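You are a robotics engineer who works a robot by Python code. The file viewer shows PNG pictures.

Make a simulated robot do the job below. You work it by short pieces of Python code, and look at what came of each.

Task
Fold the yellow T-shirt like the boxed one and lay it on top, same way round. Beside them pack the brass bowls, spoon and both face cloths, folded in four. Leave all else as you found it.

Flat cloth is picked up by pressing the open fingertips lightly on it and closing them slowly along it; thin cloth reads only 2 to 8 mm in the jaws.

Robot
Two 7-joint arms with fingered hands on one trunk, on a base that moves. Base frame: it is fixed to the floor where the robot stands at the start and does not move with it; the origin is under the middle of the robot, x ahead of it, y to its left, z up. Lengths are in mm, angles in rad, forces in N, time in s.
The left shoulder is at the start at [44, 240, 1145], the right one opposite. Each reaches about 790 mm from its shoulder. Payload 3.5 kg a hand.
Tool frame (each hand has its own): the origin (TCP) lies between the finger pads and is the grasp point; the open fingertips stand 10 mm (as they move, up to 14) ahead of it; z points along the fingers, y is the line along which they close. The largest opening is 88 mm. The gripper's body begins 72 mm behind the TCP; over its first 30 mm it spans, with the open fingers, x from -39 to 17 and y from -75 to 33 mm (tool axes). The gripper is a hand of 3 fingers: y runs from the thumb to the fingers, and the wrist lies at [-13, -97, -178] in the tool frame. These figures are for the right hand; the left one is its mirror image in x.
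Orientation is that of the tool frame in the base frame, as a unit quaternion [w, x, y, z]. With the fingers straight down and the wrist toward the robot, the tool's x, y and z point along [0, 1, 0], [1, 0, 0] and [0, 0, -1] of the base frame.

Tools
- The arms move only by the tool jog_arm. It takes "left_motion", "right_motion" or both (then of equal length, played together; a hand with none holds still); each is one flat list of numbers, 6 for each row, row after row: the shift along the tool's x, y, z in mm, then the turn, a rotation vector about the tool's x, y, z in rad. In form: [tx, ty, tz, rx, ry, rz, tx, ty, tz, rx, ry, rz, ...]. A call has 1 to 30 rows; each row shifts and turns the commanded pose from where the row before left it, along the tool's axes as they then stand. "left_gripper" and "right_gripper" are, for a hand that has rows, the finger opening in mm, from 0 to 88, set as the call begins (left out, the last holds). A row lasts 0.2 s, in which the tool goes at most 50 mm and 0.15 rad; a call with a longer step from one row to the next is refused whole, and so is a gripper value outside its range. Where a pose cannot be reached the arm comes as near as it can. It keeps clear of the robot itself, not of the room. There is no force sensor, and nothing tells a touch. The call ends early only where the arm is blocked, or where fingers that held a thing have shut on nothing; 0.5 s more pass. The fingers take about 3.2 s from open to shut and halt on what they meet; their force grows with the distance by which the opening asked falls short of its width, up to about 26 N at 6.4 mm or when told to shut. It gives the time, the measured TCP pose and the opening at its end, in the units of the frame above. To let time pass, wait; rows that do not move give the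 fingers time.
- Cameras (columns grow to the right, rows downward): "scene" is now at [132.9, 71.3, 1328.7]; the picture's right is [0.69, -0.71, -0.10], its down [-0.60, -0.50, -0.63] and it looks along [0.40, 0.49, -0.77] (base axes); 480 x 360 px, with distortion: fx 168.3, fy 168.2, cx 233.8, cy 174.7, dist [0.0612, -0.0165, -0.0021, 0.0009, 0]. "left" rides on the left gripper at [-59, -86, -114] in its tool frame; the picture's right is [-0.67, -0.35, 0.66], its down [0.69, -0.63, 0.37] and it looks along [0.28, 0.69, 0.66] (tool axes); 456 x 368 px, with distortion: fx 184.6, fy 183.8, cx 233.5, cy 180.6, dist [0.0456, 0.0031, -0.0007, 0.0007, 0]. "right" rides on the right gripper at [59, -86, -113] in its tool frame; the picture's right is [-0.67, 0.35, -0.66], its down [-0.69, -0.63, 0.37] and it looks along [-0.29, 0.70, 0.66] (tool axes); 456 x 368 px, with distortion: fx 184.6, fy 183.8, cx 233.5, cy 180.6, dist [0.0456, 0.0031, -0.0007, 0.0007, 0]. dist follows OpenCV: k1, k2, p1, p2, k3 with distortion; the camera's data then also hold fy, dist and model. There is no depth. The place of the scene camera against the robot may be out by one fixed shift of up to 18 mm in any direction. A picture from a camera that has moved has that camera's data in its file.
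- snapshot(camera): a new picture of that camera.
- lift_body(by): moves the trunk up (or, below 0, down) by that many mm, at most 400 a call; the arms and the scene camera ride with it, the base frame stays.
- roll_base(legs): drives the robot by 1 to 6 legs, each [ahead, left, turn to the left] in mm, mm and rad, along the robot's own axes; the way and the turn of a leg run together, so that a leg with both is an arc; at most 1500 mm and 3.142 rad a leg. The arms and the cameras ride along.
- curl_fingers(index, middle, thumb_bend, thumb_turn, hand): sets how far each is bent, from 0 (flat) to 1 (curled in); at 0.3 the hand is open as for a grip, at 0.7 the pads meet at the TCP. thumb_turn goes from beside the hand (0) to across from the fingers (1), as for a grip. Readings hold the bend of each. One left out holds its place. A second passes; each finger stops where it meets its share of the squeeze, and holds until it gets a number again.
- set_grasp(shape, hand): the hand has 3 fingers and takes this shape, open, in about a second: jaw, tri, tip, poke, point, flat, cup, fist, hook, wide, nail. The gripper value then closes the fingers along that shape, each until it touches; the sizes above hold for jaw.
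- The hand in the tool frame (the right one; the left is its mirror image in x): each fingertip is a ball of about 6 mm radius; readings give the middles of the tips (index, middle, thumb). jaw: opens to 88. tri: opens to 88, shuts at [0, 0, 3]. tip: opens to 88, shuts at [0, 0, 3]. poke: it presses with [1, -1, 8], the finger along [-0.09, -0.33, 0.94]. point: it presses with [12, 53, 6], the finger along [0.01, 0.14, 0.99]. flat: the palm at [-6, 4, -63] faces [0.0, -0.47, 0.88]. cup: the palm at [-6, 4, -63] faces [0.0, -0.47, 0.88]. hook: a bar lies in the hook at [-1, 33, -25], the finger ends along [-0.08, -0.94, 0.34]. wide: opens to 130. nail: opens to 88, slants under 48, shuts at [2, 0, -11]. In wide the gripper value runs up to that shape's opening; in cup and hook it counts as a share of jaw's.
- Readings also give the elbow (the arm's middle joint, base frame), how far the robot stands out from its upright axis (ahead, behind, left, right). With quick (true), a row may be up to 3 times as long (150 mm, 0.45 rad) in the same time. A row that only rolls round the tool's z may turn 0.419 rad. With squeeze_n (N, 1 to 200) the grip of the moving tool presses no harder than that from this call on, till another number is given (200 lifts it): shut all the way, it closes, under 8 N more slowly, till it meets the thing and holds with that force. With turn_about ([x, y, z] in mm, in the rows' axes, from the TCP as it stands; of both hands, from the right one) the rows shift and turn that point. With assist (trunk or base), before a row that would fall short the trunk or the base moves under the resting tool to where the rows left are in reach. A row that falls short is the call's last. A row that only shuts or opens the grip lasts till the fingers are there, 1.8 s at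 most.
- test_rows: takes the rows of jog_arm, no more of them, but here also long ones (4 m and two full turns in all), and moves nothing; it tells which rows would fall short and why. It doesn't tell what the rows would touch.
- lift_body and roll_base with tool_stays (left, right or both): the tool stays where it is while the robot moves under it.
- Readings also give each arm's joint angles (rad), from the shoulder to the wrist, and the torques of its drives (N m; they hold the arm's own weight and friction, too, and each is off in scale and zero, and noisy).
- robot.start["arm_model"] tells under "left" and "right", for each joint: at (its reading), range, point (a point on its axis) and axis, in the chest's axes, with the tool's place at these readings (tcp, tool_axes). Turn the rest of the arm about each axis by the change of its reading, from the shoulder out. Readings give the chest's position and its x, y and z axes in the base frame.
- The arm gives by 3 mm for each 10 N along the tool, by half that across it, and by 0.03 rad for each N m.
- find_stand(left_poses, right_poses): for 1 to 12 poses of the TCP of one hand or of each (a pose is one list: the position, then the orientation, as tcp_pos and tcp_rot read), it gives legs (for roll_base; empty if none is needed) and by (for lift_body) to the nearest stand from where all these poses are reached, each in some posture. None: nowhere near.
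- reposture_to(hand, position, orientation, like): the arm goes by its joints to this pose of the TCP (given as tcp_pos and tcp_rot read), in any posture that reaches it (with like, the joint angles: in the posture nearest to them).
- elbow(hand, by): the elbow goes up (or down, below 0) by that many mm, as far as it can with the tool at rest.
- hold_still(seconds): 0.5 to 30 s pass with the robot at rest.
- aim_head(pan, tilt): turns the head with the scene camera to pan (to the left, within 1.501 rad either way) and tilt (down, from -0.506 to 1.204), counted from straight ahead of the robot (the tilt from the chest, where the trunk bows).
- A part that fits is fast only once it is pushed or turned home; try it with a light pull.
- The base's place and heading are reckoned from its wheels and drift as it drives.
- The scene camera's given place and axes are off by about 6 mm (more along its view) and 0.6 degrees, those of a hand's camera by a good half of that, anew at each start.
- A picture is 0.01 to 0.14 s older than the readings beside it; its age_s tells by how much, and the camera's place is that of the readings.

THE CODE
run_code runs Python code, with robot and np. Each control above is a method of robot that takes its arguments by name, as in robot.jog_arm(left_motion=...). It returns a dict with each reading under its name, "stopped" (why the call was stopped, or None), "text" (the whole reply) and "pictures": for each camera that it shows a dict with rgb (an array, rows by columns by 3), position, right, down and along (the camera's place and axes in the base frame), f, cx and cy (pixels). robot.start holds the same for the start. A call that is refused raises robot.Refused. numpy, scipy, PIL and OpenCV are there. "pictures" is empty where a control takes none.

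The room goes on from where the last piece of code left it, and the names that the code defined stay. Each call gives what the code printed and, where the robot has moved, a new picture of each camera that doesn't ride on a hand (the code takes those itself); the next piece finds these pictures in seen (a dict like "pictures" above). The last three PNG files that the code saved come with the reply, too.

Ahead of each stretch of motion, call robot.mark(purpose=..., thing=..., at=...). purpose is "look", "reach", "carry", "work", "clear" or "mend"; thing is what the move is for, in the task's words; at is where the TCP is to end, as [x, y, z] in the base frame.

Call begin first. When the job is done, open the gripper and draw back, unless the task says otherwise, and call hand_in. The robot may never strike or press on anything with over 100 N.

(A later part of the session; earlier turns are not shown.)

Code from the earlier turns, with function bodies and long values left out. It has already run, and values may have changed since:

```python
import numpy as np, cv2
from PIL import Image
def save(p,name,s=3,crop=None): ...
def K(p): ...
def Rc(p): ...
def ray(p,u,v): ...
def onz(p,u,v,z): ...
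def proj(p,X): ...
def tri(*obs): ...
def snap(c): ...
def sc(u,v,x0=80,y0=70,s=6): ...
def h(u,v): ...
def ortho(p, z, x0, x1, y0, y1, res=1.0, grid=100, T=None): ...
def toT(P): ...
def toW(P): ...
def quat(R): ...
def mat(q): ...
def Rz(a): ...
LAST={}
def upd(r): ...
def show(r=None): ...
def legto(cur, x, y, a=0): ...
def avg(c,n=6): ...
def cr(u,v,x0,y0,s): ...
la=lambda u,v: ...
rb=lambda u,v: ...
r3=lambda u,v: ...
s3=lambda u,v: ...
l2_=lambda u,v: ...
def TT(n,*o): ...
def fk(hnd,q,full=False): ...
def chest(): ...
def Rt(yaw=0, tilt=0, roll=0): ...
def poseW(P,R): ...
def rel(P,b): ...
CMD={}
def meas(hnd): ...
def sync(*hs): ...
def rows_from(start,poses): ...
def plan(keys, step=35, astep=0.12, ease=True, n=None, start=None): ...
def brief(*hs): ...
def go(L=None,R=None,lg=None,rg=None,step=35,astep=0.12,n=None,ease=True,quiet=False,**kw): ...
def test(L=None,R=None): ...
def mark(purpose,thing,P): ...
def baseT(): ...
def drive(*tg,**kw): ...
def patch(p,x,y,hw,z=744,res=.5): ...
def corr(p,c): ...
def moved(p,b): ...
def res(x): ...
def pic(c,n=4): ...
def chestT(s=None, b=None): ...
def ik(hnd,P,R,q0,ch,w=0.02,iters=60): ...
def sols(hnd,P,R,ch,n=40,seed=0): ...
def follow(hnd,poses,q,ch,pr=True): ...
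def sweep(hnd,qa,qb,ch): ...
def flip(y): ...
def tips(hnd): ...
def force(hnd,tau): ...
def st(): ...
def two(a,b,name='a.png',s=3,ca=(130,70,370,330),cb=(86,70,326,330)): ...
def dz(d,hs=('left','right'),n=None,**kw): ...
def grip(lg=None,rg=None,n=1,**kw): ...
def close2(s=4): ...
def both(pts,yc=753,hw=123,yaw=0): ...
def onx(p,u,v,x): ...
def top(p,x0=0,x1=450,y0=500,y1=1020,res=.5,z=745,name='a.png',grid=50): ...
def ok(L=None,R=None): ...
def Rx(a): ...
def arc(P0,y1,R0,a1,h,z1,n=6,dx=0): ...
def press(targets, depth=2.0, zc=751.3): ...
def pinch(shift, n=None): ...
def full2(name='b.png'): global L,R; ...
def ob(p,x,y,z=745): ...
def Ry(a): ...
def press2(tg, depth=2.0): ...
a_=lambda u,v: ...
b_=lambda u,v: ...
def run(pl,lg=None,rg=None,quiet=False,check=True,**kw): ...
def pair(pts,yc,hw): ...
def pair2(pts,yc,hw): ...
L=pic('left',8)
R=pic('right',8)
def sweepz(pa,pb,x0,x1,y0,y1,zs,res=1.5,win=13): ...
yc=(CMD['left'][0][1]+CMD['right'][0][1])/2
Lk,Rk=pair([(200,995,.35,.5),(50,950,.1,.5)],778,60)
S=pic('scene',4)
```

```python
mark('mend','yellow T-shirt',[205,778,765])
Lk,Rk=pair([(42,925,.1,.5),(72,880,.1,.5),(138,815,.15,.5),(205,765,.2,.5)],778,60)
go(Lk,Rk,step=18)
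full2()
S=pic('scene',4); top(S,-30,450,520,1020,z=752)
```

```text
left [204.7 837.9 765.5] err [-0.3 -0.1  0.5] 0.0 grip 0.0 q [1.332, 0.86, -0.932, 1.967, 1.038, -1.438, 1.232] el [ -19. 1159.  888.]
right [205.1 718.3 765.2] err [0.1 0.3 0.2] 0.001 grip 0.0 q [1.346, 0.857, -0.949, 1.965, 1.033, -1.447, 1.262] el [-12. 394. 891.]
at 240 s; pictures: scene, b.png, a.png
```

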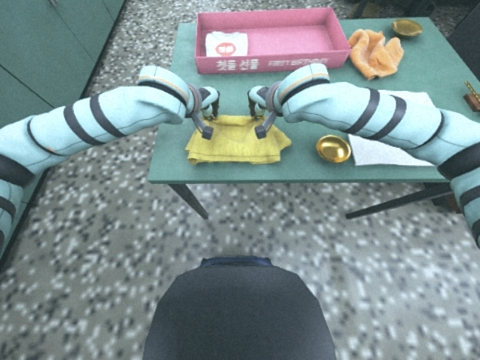

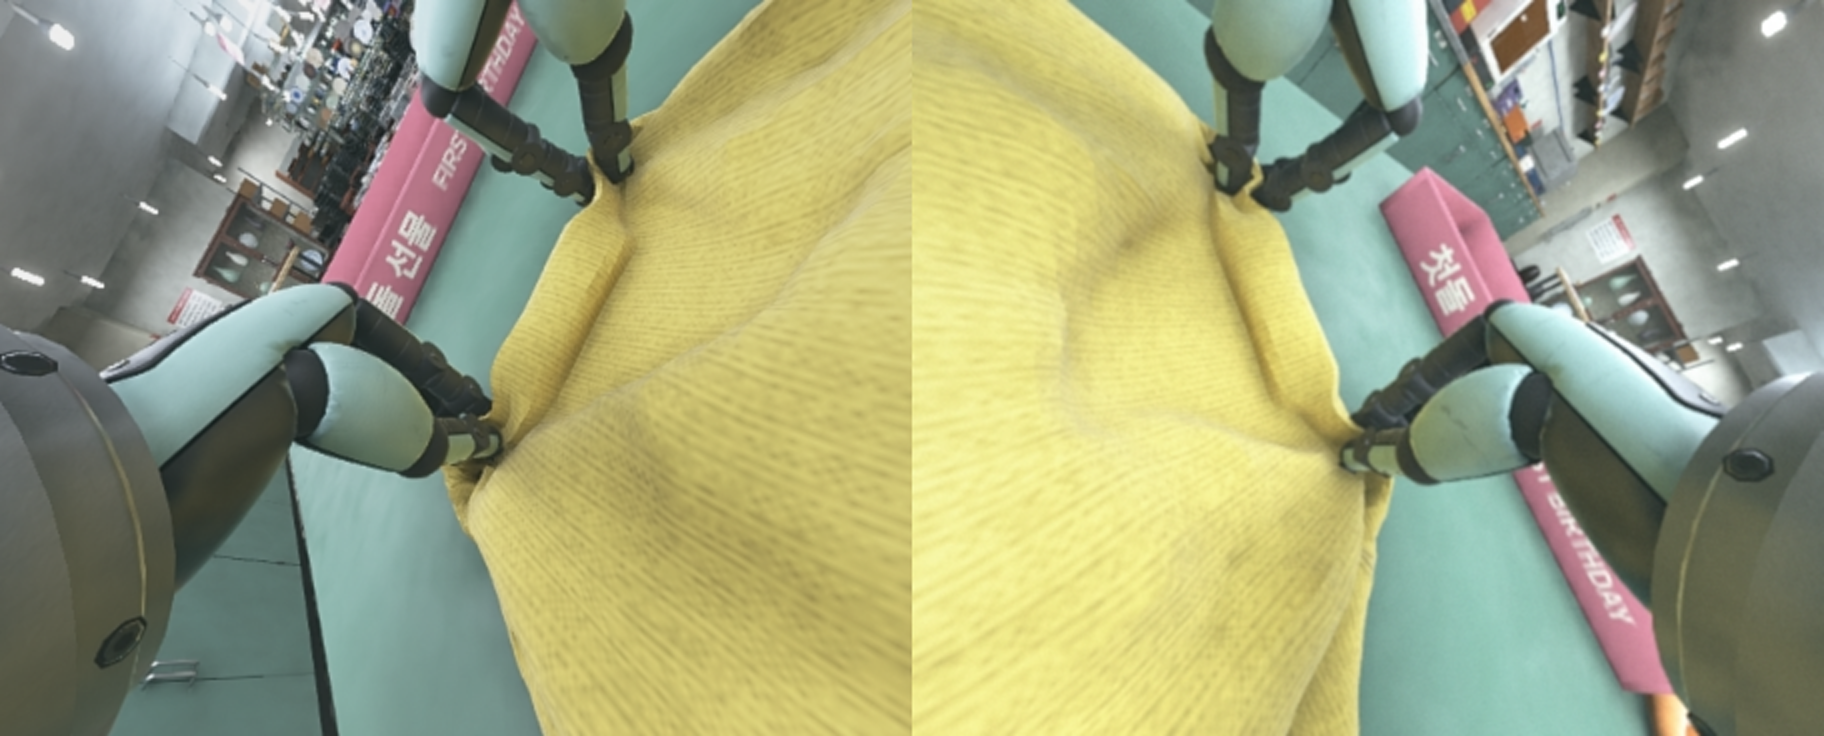

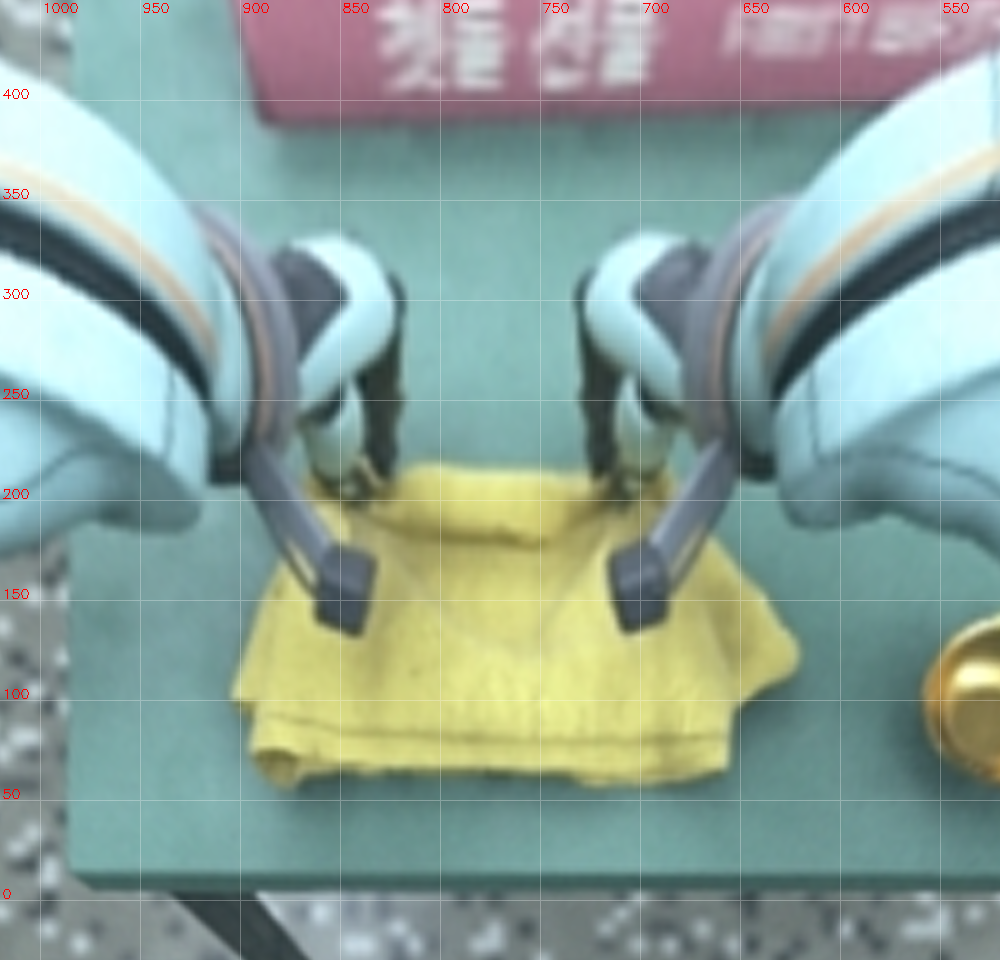

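```python
mark('mend','yellow T-shirt',[66,775,790])
grip(26,26)
Lk,Rk=pair([(203,800,.2,.5)],778,62)
L2,R2=pair([(130,820,.1,.45),(70,800,.05,.4)],776,92)
go(Lk+L2,Rk+R2,step=28)
full2()
S=pic('scene',4); top(S,-30,450,520,1020,z=748)
```

```text
left [ 69.8 867.5 800. ] err [-0.2 -0.5  0. ] 0.006 grip 26.8 q [1.389, 1.065, -0.942, 2.456, 1.389, -1.817, 1.782] el [ -36. 1201.  933.]
right [ 70.1 683.9 800.1] err [ 0.1 -0.1  0.1] 0.004 grip 25.6 q [1.408, 1.066, -0.96, 2.456, 1.4, -1.827, 1.803] el [-29. 350. 937.]
at 243 s; pictures: scene, b.png, a.png
```

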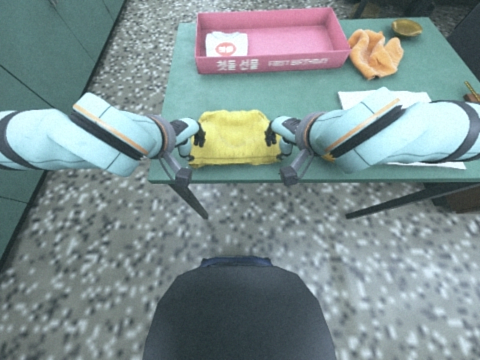

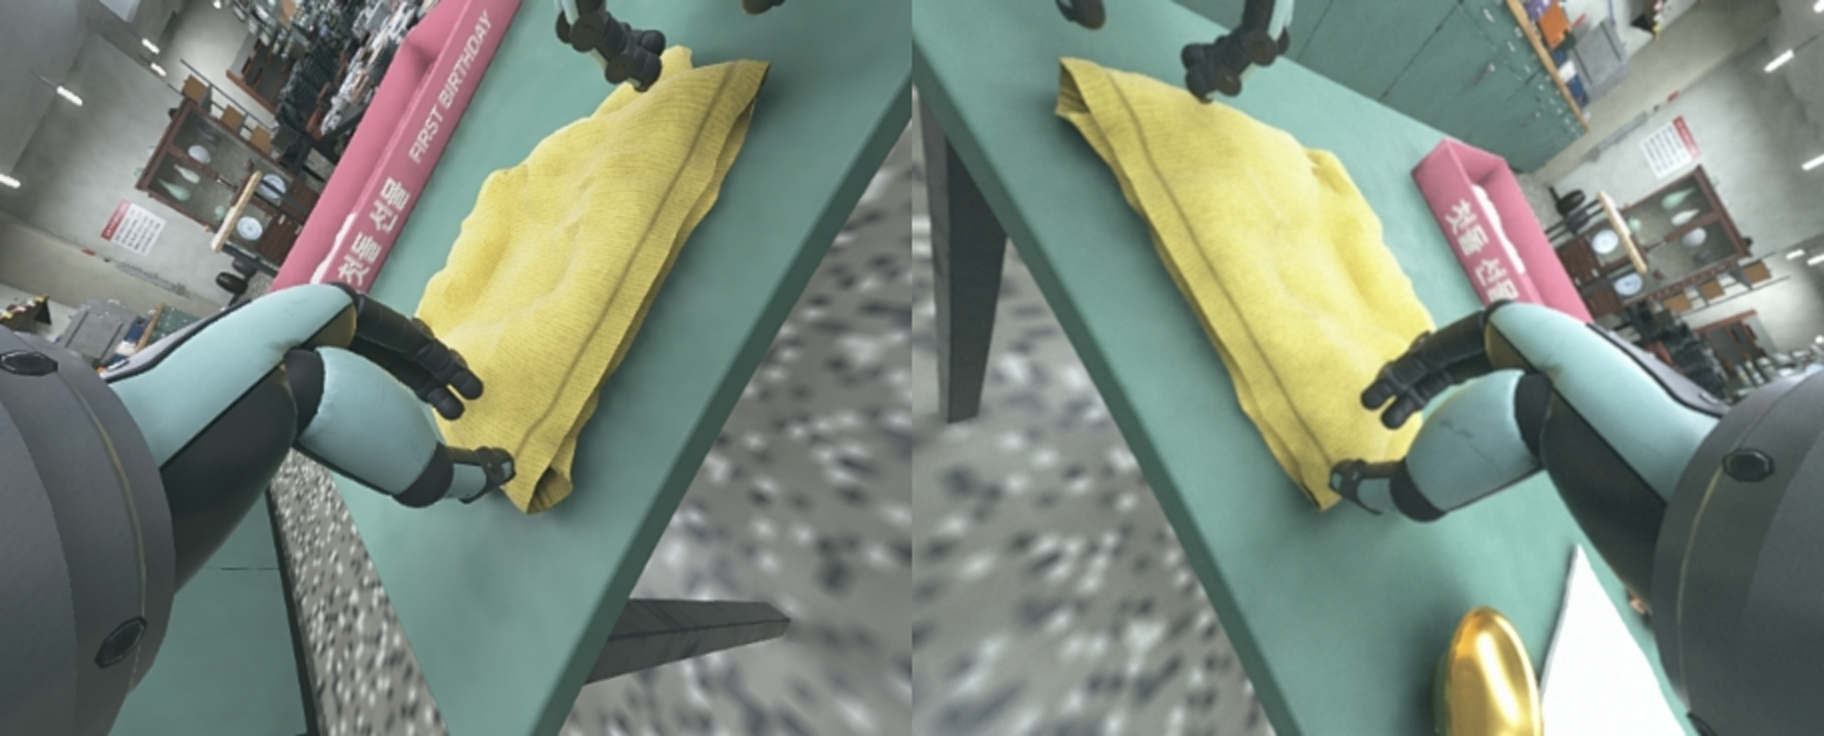

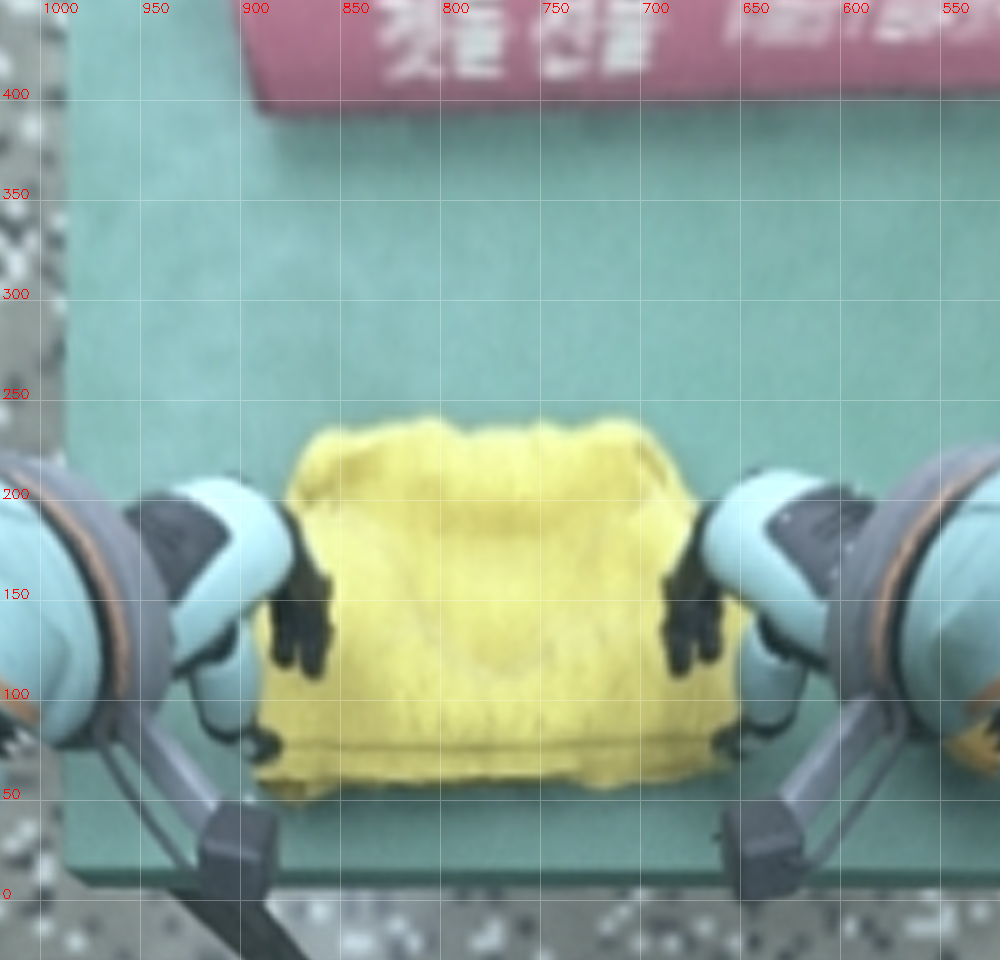

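```python
mark('mend','yellow T-shirt',[75,868,751])
RL=Rt(-.4,0);RR=Rt(.4,0)
go([([63,868,764],RL)],[([65,682,764],RR)],step=20,quiet=True)
press2({'left':(62,868,RL),'right':(64,682,RR)},1.5)
st()
pinch({'left':12,'right':12})
Lk,Rk=pair([(80,790,0.05,.4)],775,90)
go(Lk,Rk,step=14)
full2()
```

```text
left [ 61.9 867.6 753.3] err [ 0.3 -0.6  4.6] g 27.8 tipz [751.4 751.3 751.2] tau [4.84, 3.75, 0.51, 0.9, 1.21, 0.42] bend [0.59, 0.6, 0.57, 1.0]
right [ 63.8 682.5 751.3] err [-0.4 -0.1  2.6] g 26.0 tipz [747.8 748.6 749.5] tau [6.06, 4.3, 1.96, 1.3, 0.46, 0.22] bend [0.58, 0.59, 0.58, 1.0]
left [ 79.2 864.7 790.2] err [-0.8 -0.3  0.2] 0.002 grip 0.0 q [1.37, 1.044, -0.951, 2.412, 1.351, -1.789, 1.742] el [ -34. 1199.  925.]
right [ 80.2 684.7 790.3] err [ 0.2 -0.3  0.3] 0.004 grip 0.0 q [1.379, 1.052, -0.965, 2.419, 1.347, -1.796, 1.765] el [-30. 351. 928.]
at 250 s; pictures: scene, b.png
```

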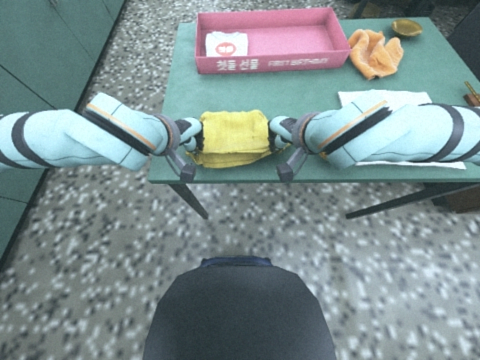

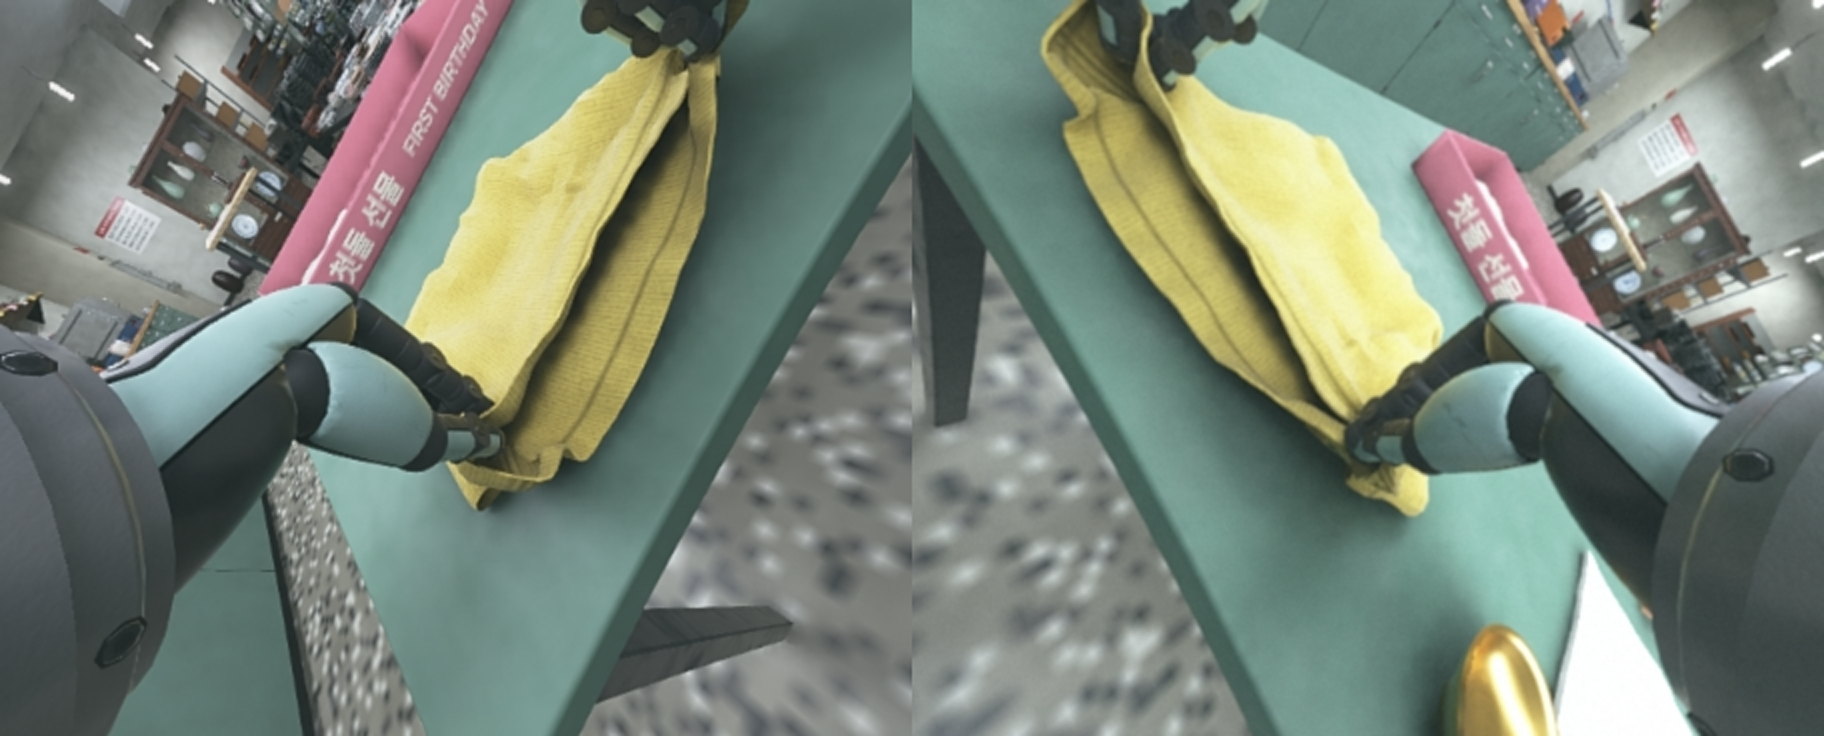

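```python
mark('mend','yellow T-shirt',[378,865,768])
Lk,Rk=pair([(125,858,0.1,.4),(230,895,.25,.4),(330,858,.4,.4),(372,795,.45,.4),(378,766,.45,.4)],775,92)
go(Lk,Rk,step=24)
full2()
S=pic('scene',4); top(S,-30,450,520,1020,z=748)
```

```text
left [378.1 867.5 766. ] err [0.1 0.5 0. ] 0.006 grip 0.0 q [1.386, 0.665, -0.853, 1.318, 0.686, -0.92, 0.85] el [   2. 1105.  877.]
right [378.4 682.6 765.9] err [ 0.4 -0.4 -0.1] 0.008 grip 0.0 q [1.389, 0.686, -0.874, 1.33, 0.682, -0.916, 0.878] el [  6. 441. 880.]
at 254 s; pictures: scene, b.png, a.png
```

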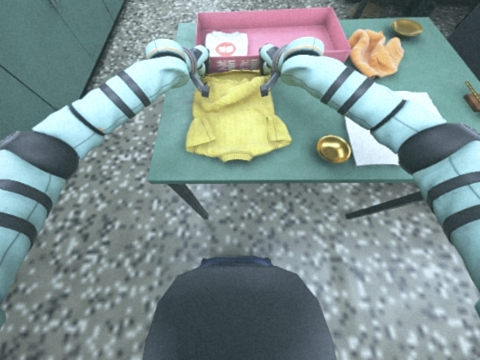

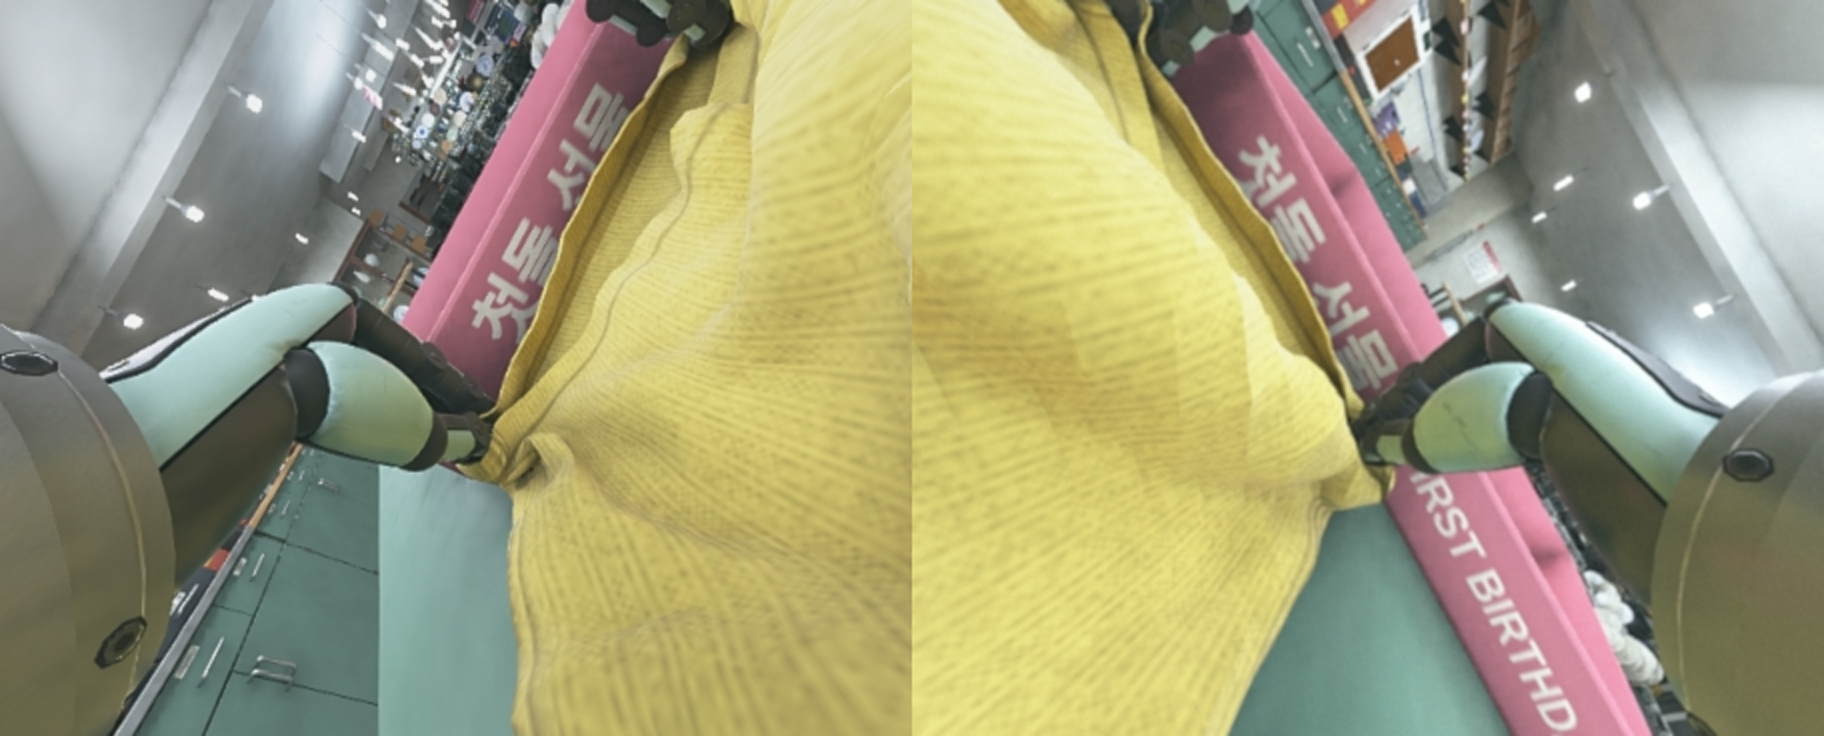

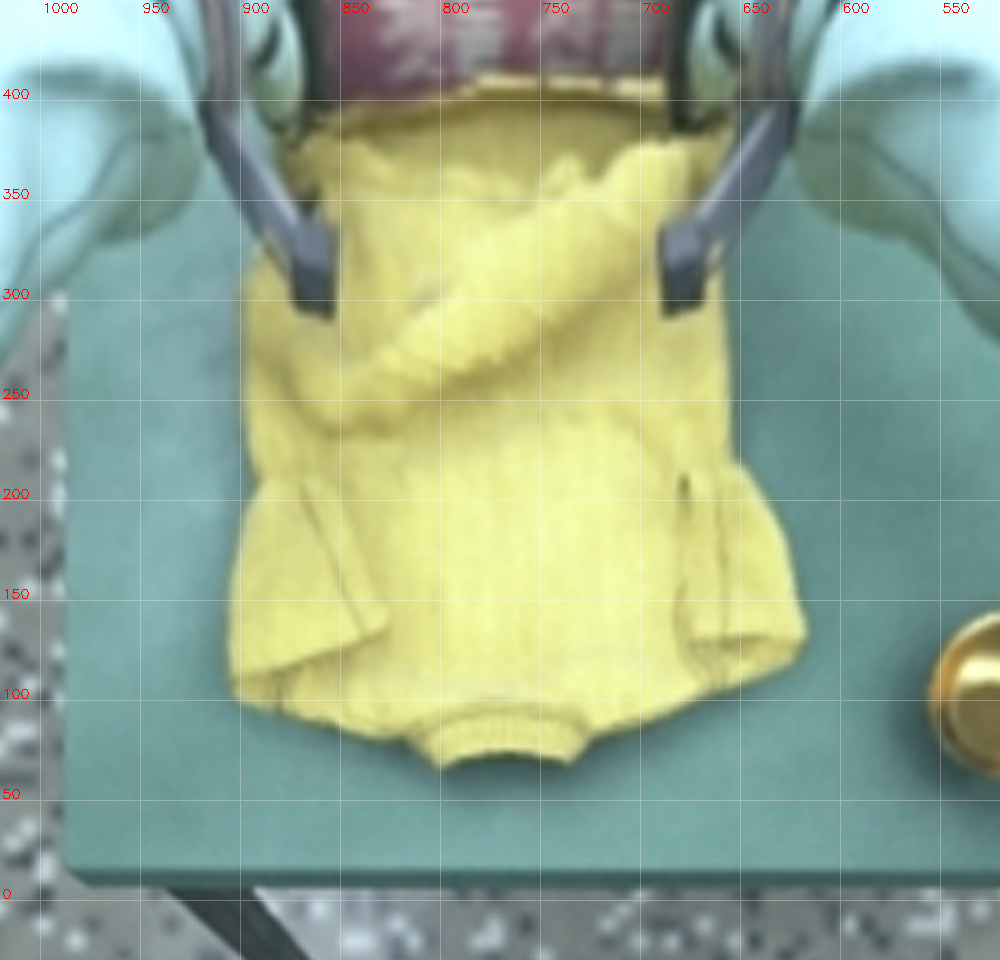

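```python
mark('mend','yellow T-shirt',[110,900,800])
Lk,Rk=pair([(376,759,.45,.4)],775,92)
go(Lk,Rk,lg=26,rg=26,n=4,quiet=True)
Lk=[([365,870,800],Ry(-.45)@Rt(-.4,0)),([240,890,835],Ry(-.2)@Rt(-.6,0)),([105,905,812],Rt(-.7,0))]
Rk=[([365,680,800],Ry(-.45)@Rt(.4,0)),([240,650,835],Ry(-.2)@Rt(.6,0)),([115,625,812],Rt(.7,0))]
go(Lk,Rk,step=32)
full2()
S=pic('scene',4); top(S,-30,450,520,1020,z=748)
```

```text
left [104.4 905.  811.4] err [-0.6 -0.  -0.6] 0.006 grip 26.8 q [1.318, 1.248, -0.812, 2.276, 1.555, -1.386, 1.045] el [ -72. 1241.  955.]
right [114.8 624.9 811.8] err [-0.2 -0.1 -0.2] 0.005 grip 25.2 q [1.297, 1.323, -0.808, 2.25, 1.578, -1.304, 0.955] el [-81. 296. 966.]
at 259 s; pictures: scene, b.png, a.png
```

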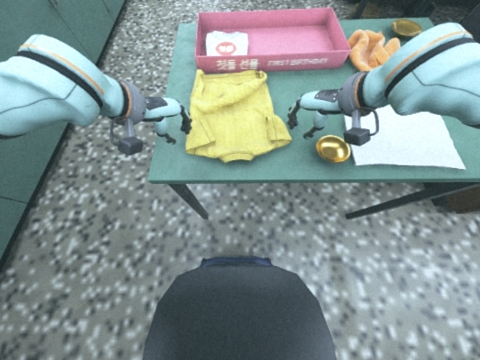

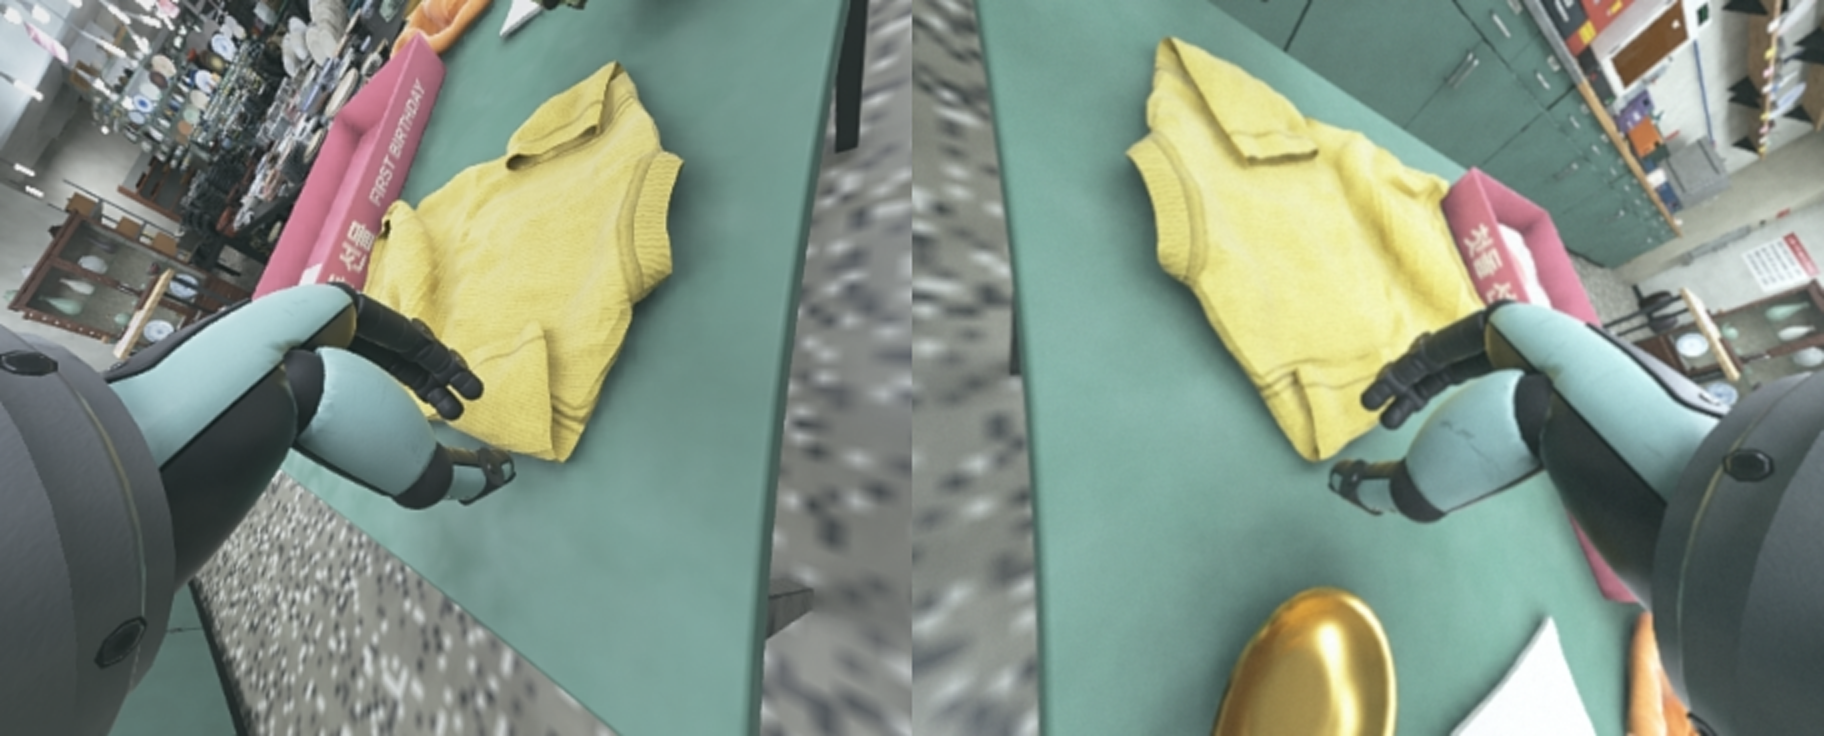

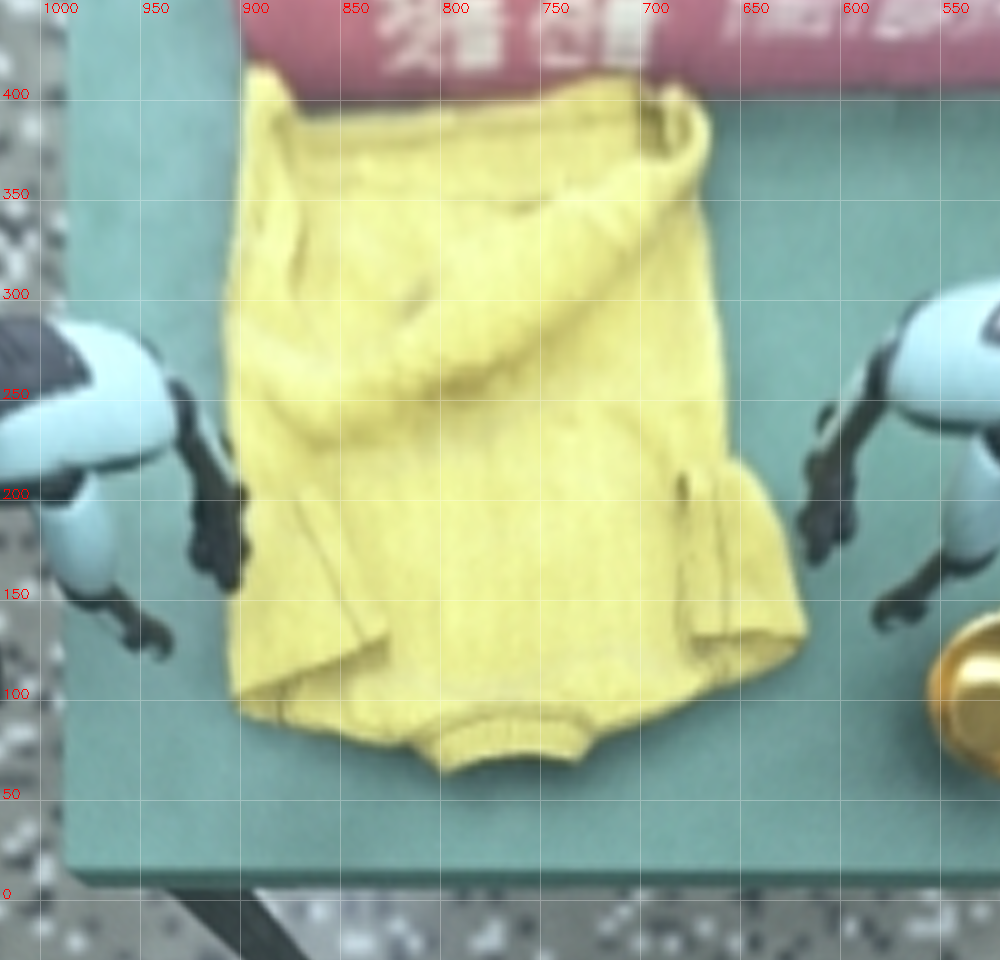

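```python
TT('Lcorner',(L,281,230),(R,129,19))
TT('Rcorner',(R,203,230),(L,308.5,31))
TT('collarL',(L,336,136),(R,107,76))
TT('collarR',(L,342,79),(R,128,138))
TT('Lcuff',(L,272,162),(R,167,81))
TT('Rcuff',(L,300,67),(R,191,185))
a=top(L,30,330,780,960,.33,z=746,name=None,grid=25); b=top(R,30,330,590,780,.33,z=746,name=None,grid=25)
Image.fromarray(np.hstack([a,b])).save('a.png')
```

```text
Lcorner [100.2 904.7 748. ] [5.1, 5.1]
Rcorner [130.7 618.2 748. ] [1.8, 1.8]
collarL [ 63.7 800.3 747.4] [2.6, 2.6]
collarR [ 70.9 727.8 747.1] [3.0, 3.0]
Lcuff [134.1 825.5 745.9] [4.0, 4.0]
Rcuff [133.1 674.1 742. ] [2.6, 2.6]
at 259 s; pictures: a.png
```

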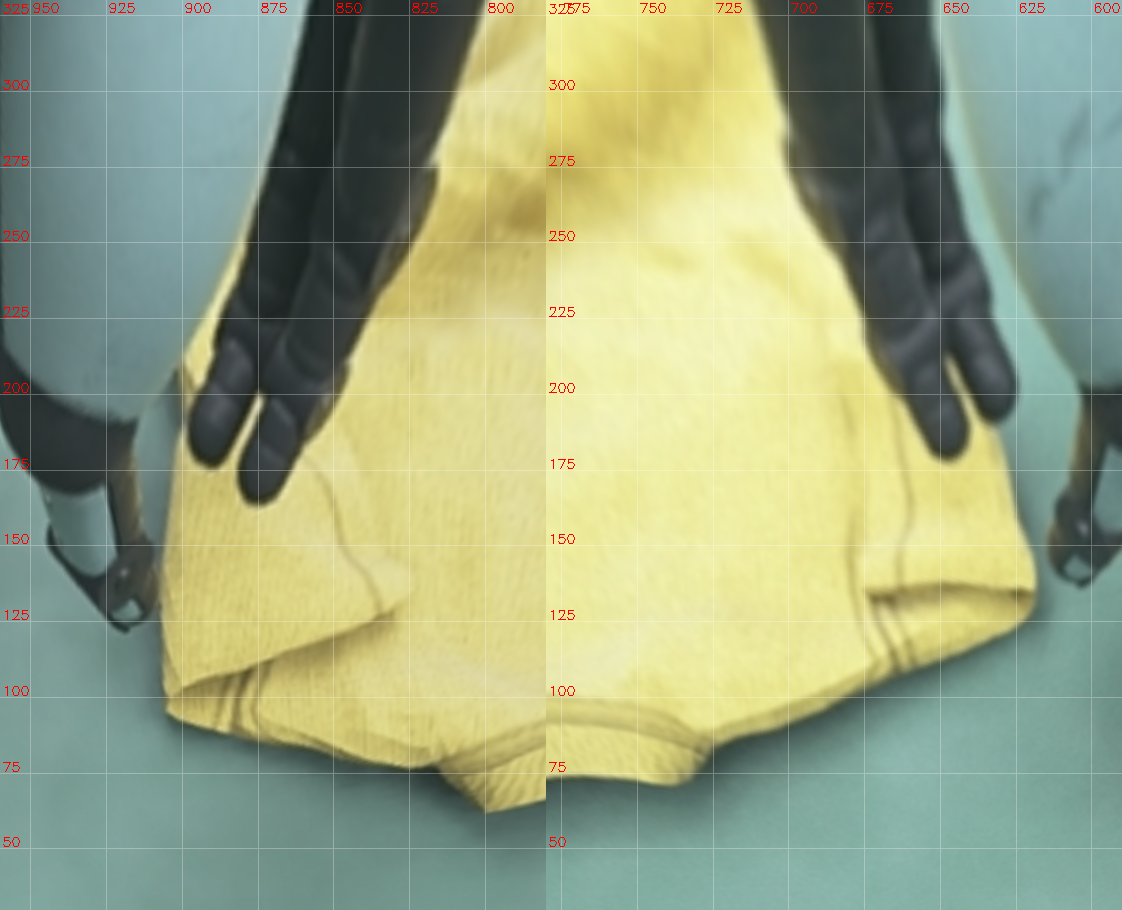

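```python
mark('mend','yellow T-shirt',[75,886,755])
RL=Rt(-1.45,0);RR=Rt(1.3,0)
PL=np.array([113,896.]);PR=np.array([146,630.])
go([([111,900,785],Rt(-1.2,0)),([*PL,764],RL)],[([138,627,785],Rt(1.1,0)),([*PR,764],RR)],lg=20,rg=20,step=20)
press2({'left':(*PL,RL),'right':(*PR,RR)},1.5)
st()
pinch({'left':9,'right':9})
full2()
```

```text
left [112.3 896.  763.3] err [-0.7 -0.  -0.7] 0.004 grip 20.2 q [1.216, 1.105, -0.778, 1.955, 2.007, -1.321, -0.098] el [ -62. 1222.  910.]
right [145.6 629.3 764.6] err [-0.4 -0.7  0.6] 0.003 grip 19.8 q [1.223, 1.154, -0.784, 1.887, 1.972, -1.264, -0.058] el [-62. 319. 921.]
left [112.9 894.9 752. ] err [-0.8 -1.2  2.9] g 21.2 tipz [749.9 748.7 750.2] tau [8.35, 6.84, 2.21, 1.12, -0.26, -0.71] bend [0.62, 0.62, 0.6, 1.0]
right [146.1 630.9 752.4] err [-0.2  0.2  4.2] g 20.0 tipz [749.5 749.5 750.7] tau [6.15, 6.13, 1.56, 0.9, -0.16, -0.68] bend [0.62, 0.62, 0.61, 1.0]
at 264 s; pictures: scene, b.png
```

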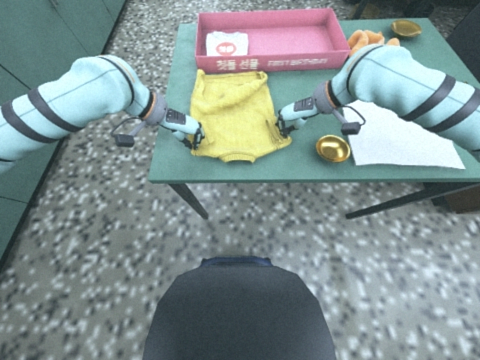

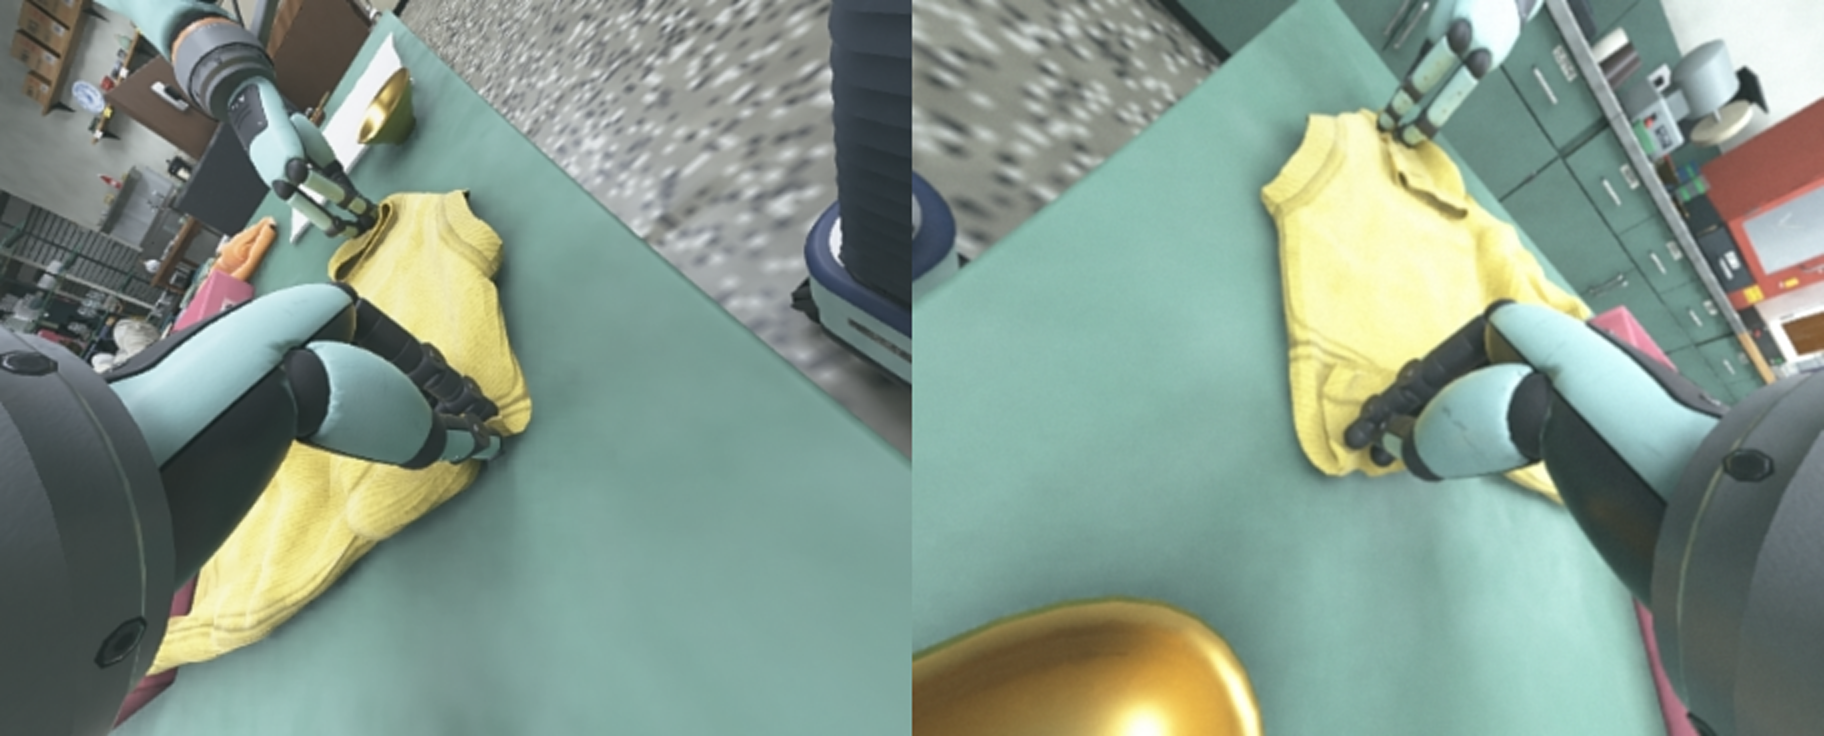

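```python
st()
two(L,R,'a.png',s=6,ca=(190,170,300,270),cb=(170,170,280,270))
two(L,R,'b.png',s=6,ca=(140,60,250,160),cb=(190,20,300,120))
```

```text
left [114.2 886.4 752.4] err [-0.6 -0.6  3.3] g 0.0 tipz [748.5 750.3 748. ] tau [8.21, 5.98, 2.3, 1.12, -0.28, -0.52] bend [0.68, 0.71, 0.7, 1.0]
right [148.3 639.1 752.2] err [-0.5 -0.2  4. ] g 0.0 tipz [750.3 750.9 751. ] tau [7.45, 6.59, 2.91, 0.99, -0.28, -0.27] bend [0.71, 0.73, 0.73, 1.0]
at 264 s; pictures: a.png, b.png
```

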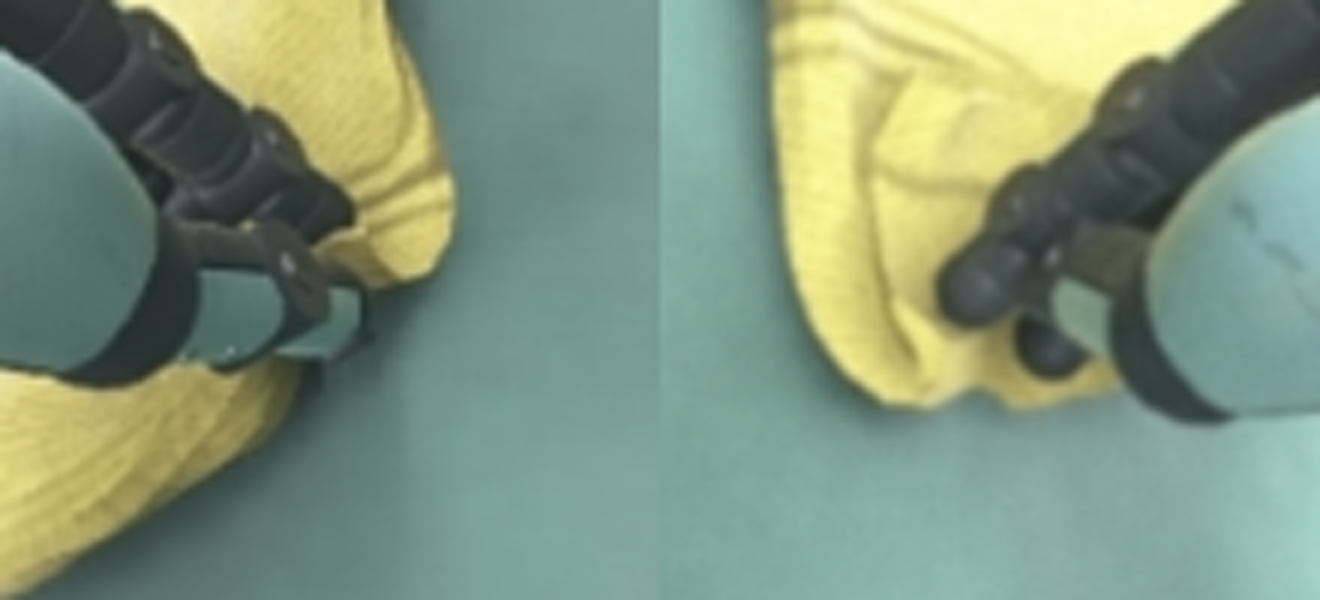

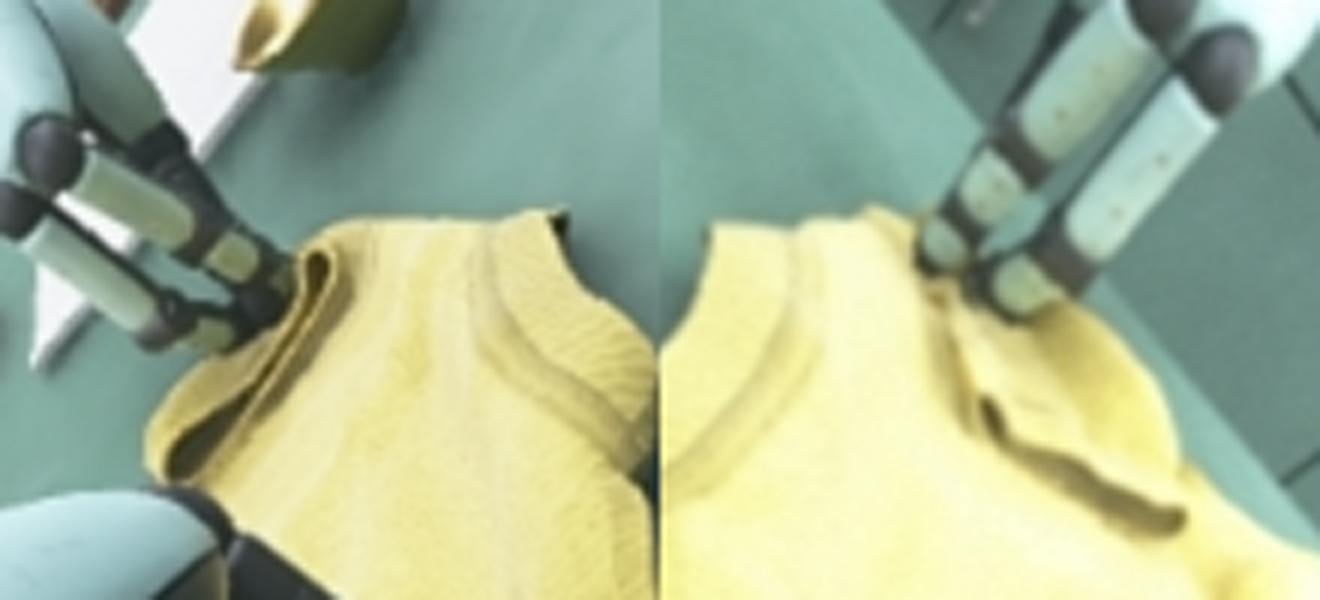

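```python
mark('mend','yellow T-shirt',[76,887,755])
go([(CMD['left'][0]+[-40,0,5],RL)],[(CMD['right'][0]+[-56,-3,2.5],RR)],step=10)
full2()
S=pic('scene',4); top(S,-30,450,520,1020,z=746)
```

```text
left [ 74.6 887.5 754.2] err [-0.1  0.5  0.1] 0.002 grip 0.0 q [1.166, 1.136, -0.791, 2.105, 1.908, -1.267, 0.002] el [ -74. 1232.  907.]
right [ 92.5 635.7 751.2] err [-0.3 -0.6  0.5] 0.003 grip 0.0 q [1.131, 1.225, -0.784, 2.103, 1.848, -1.178, 0.061] el [-85. 300. 920.]
at 267 s; pictures: scene, b.png, a.png
```

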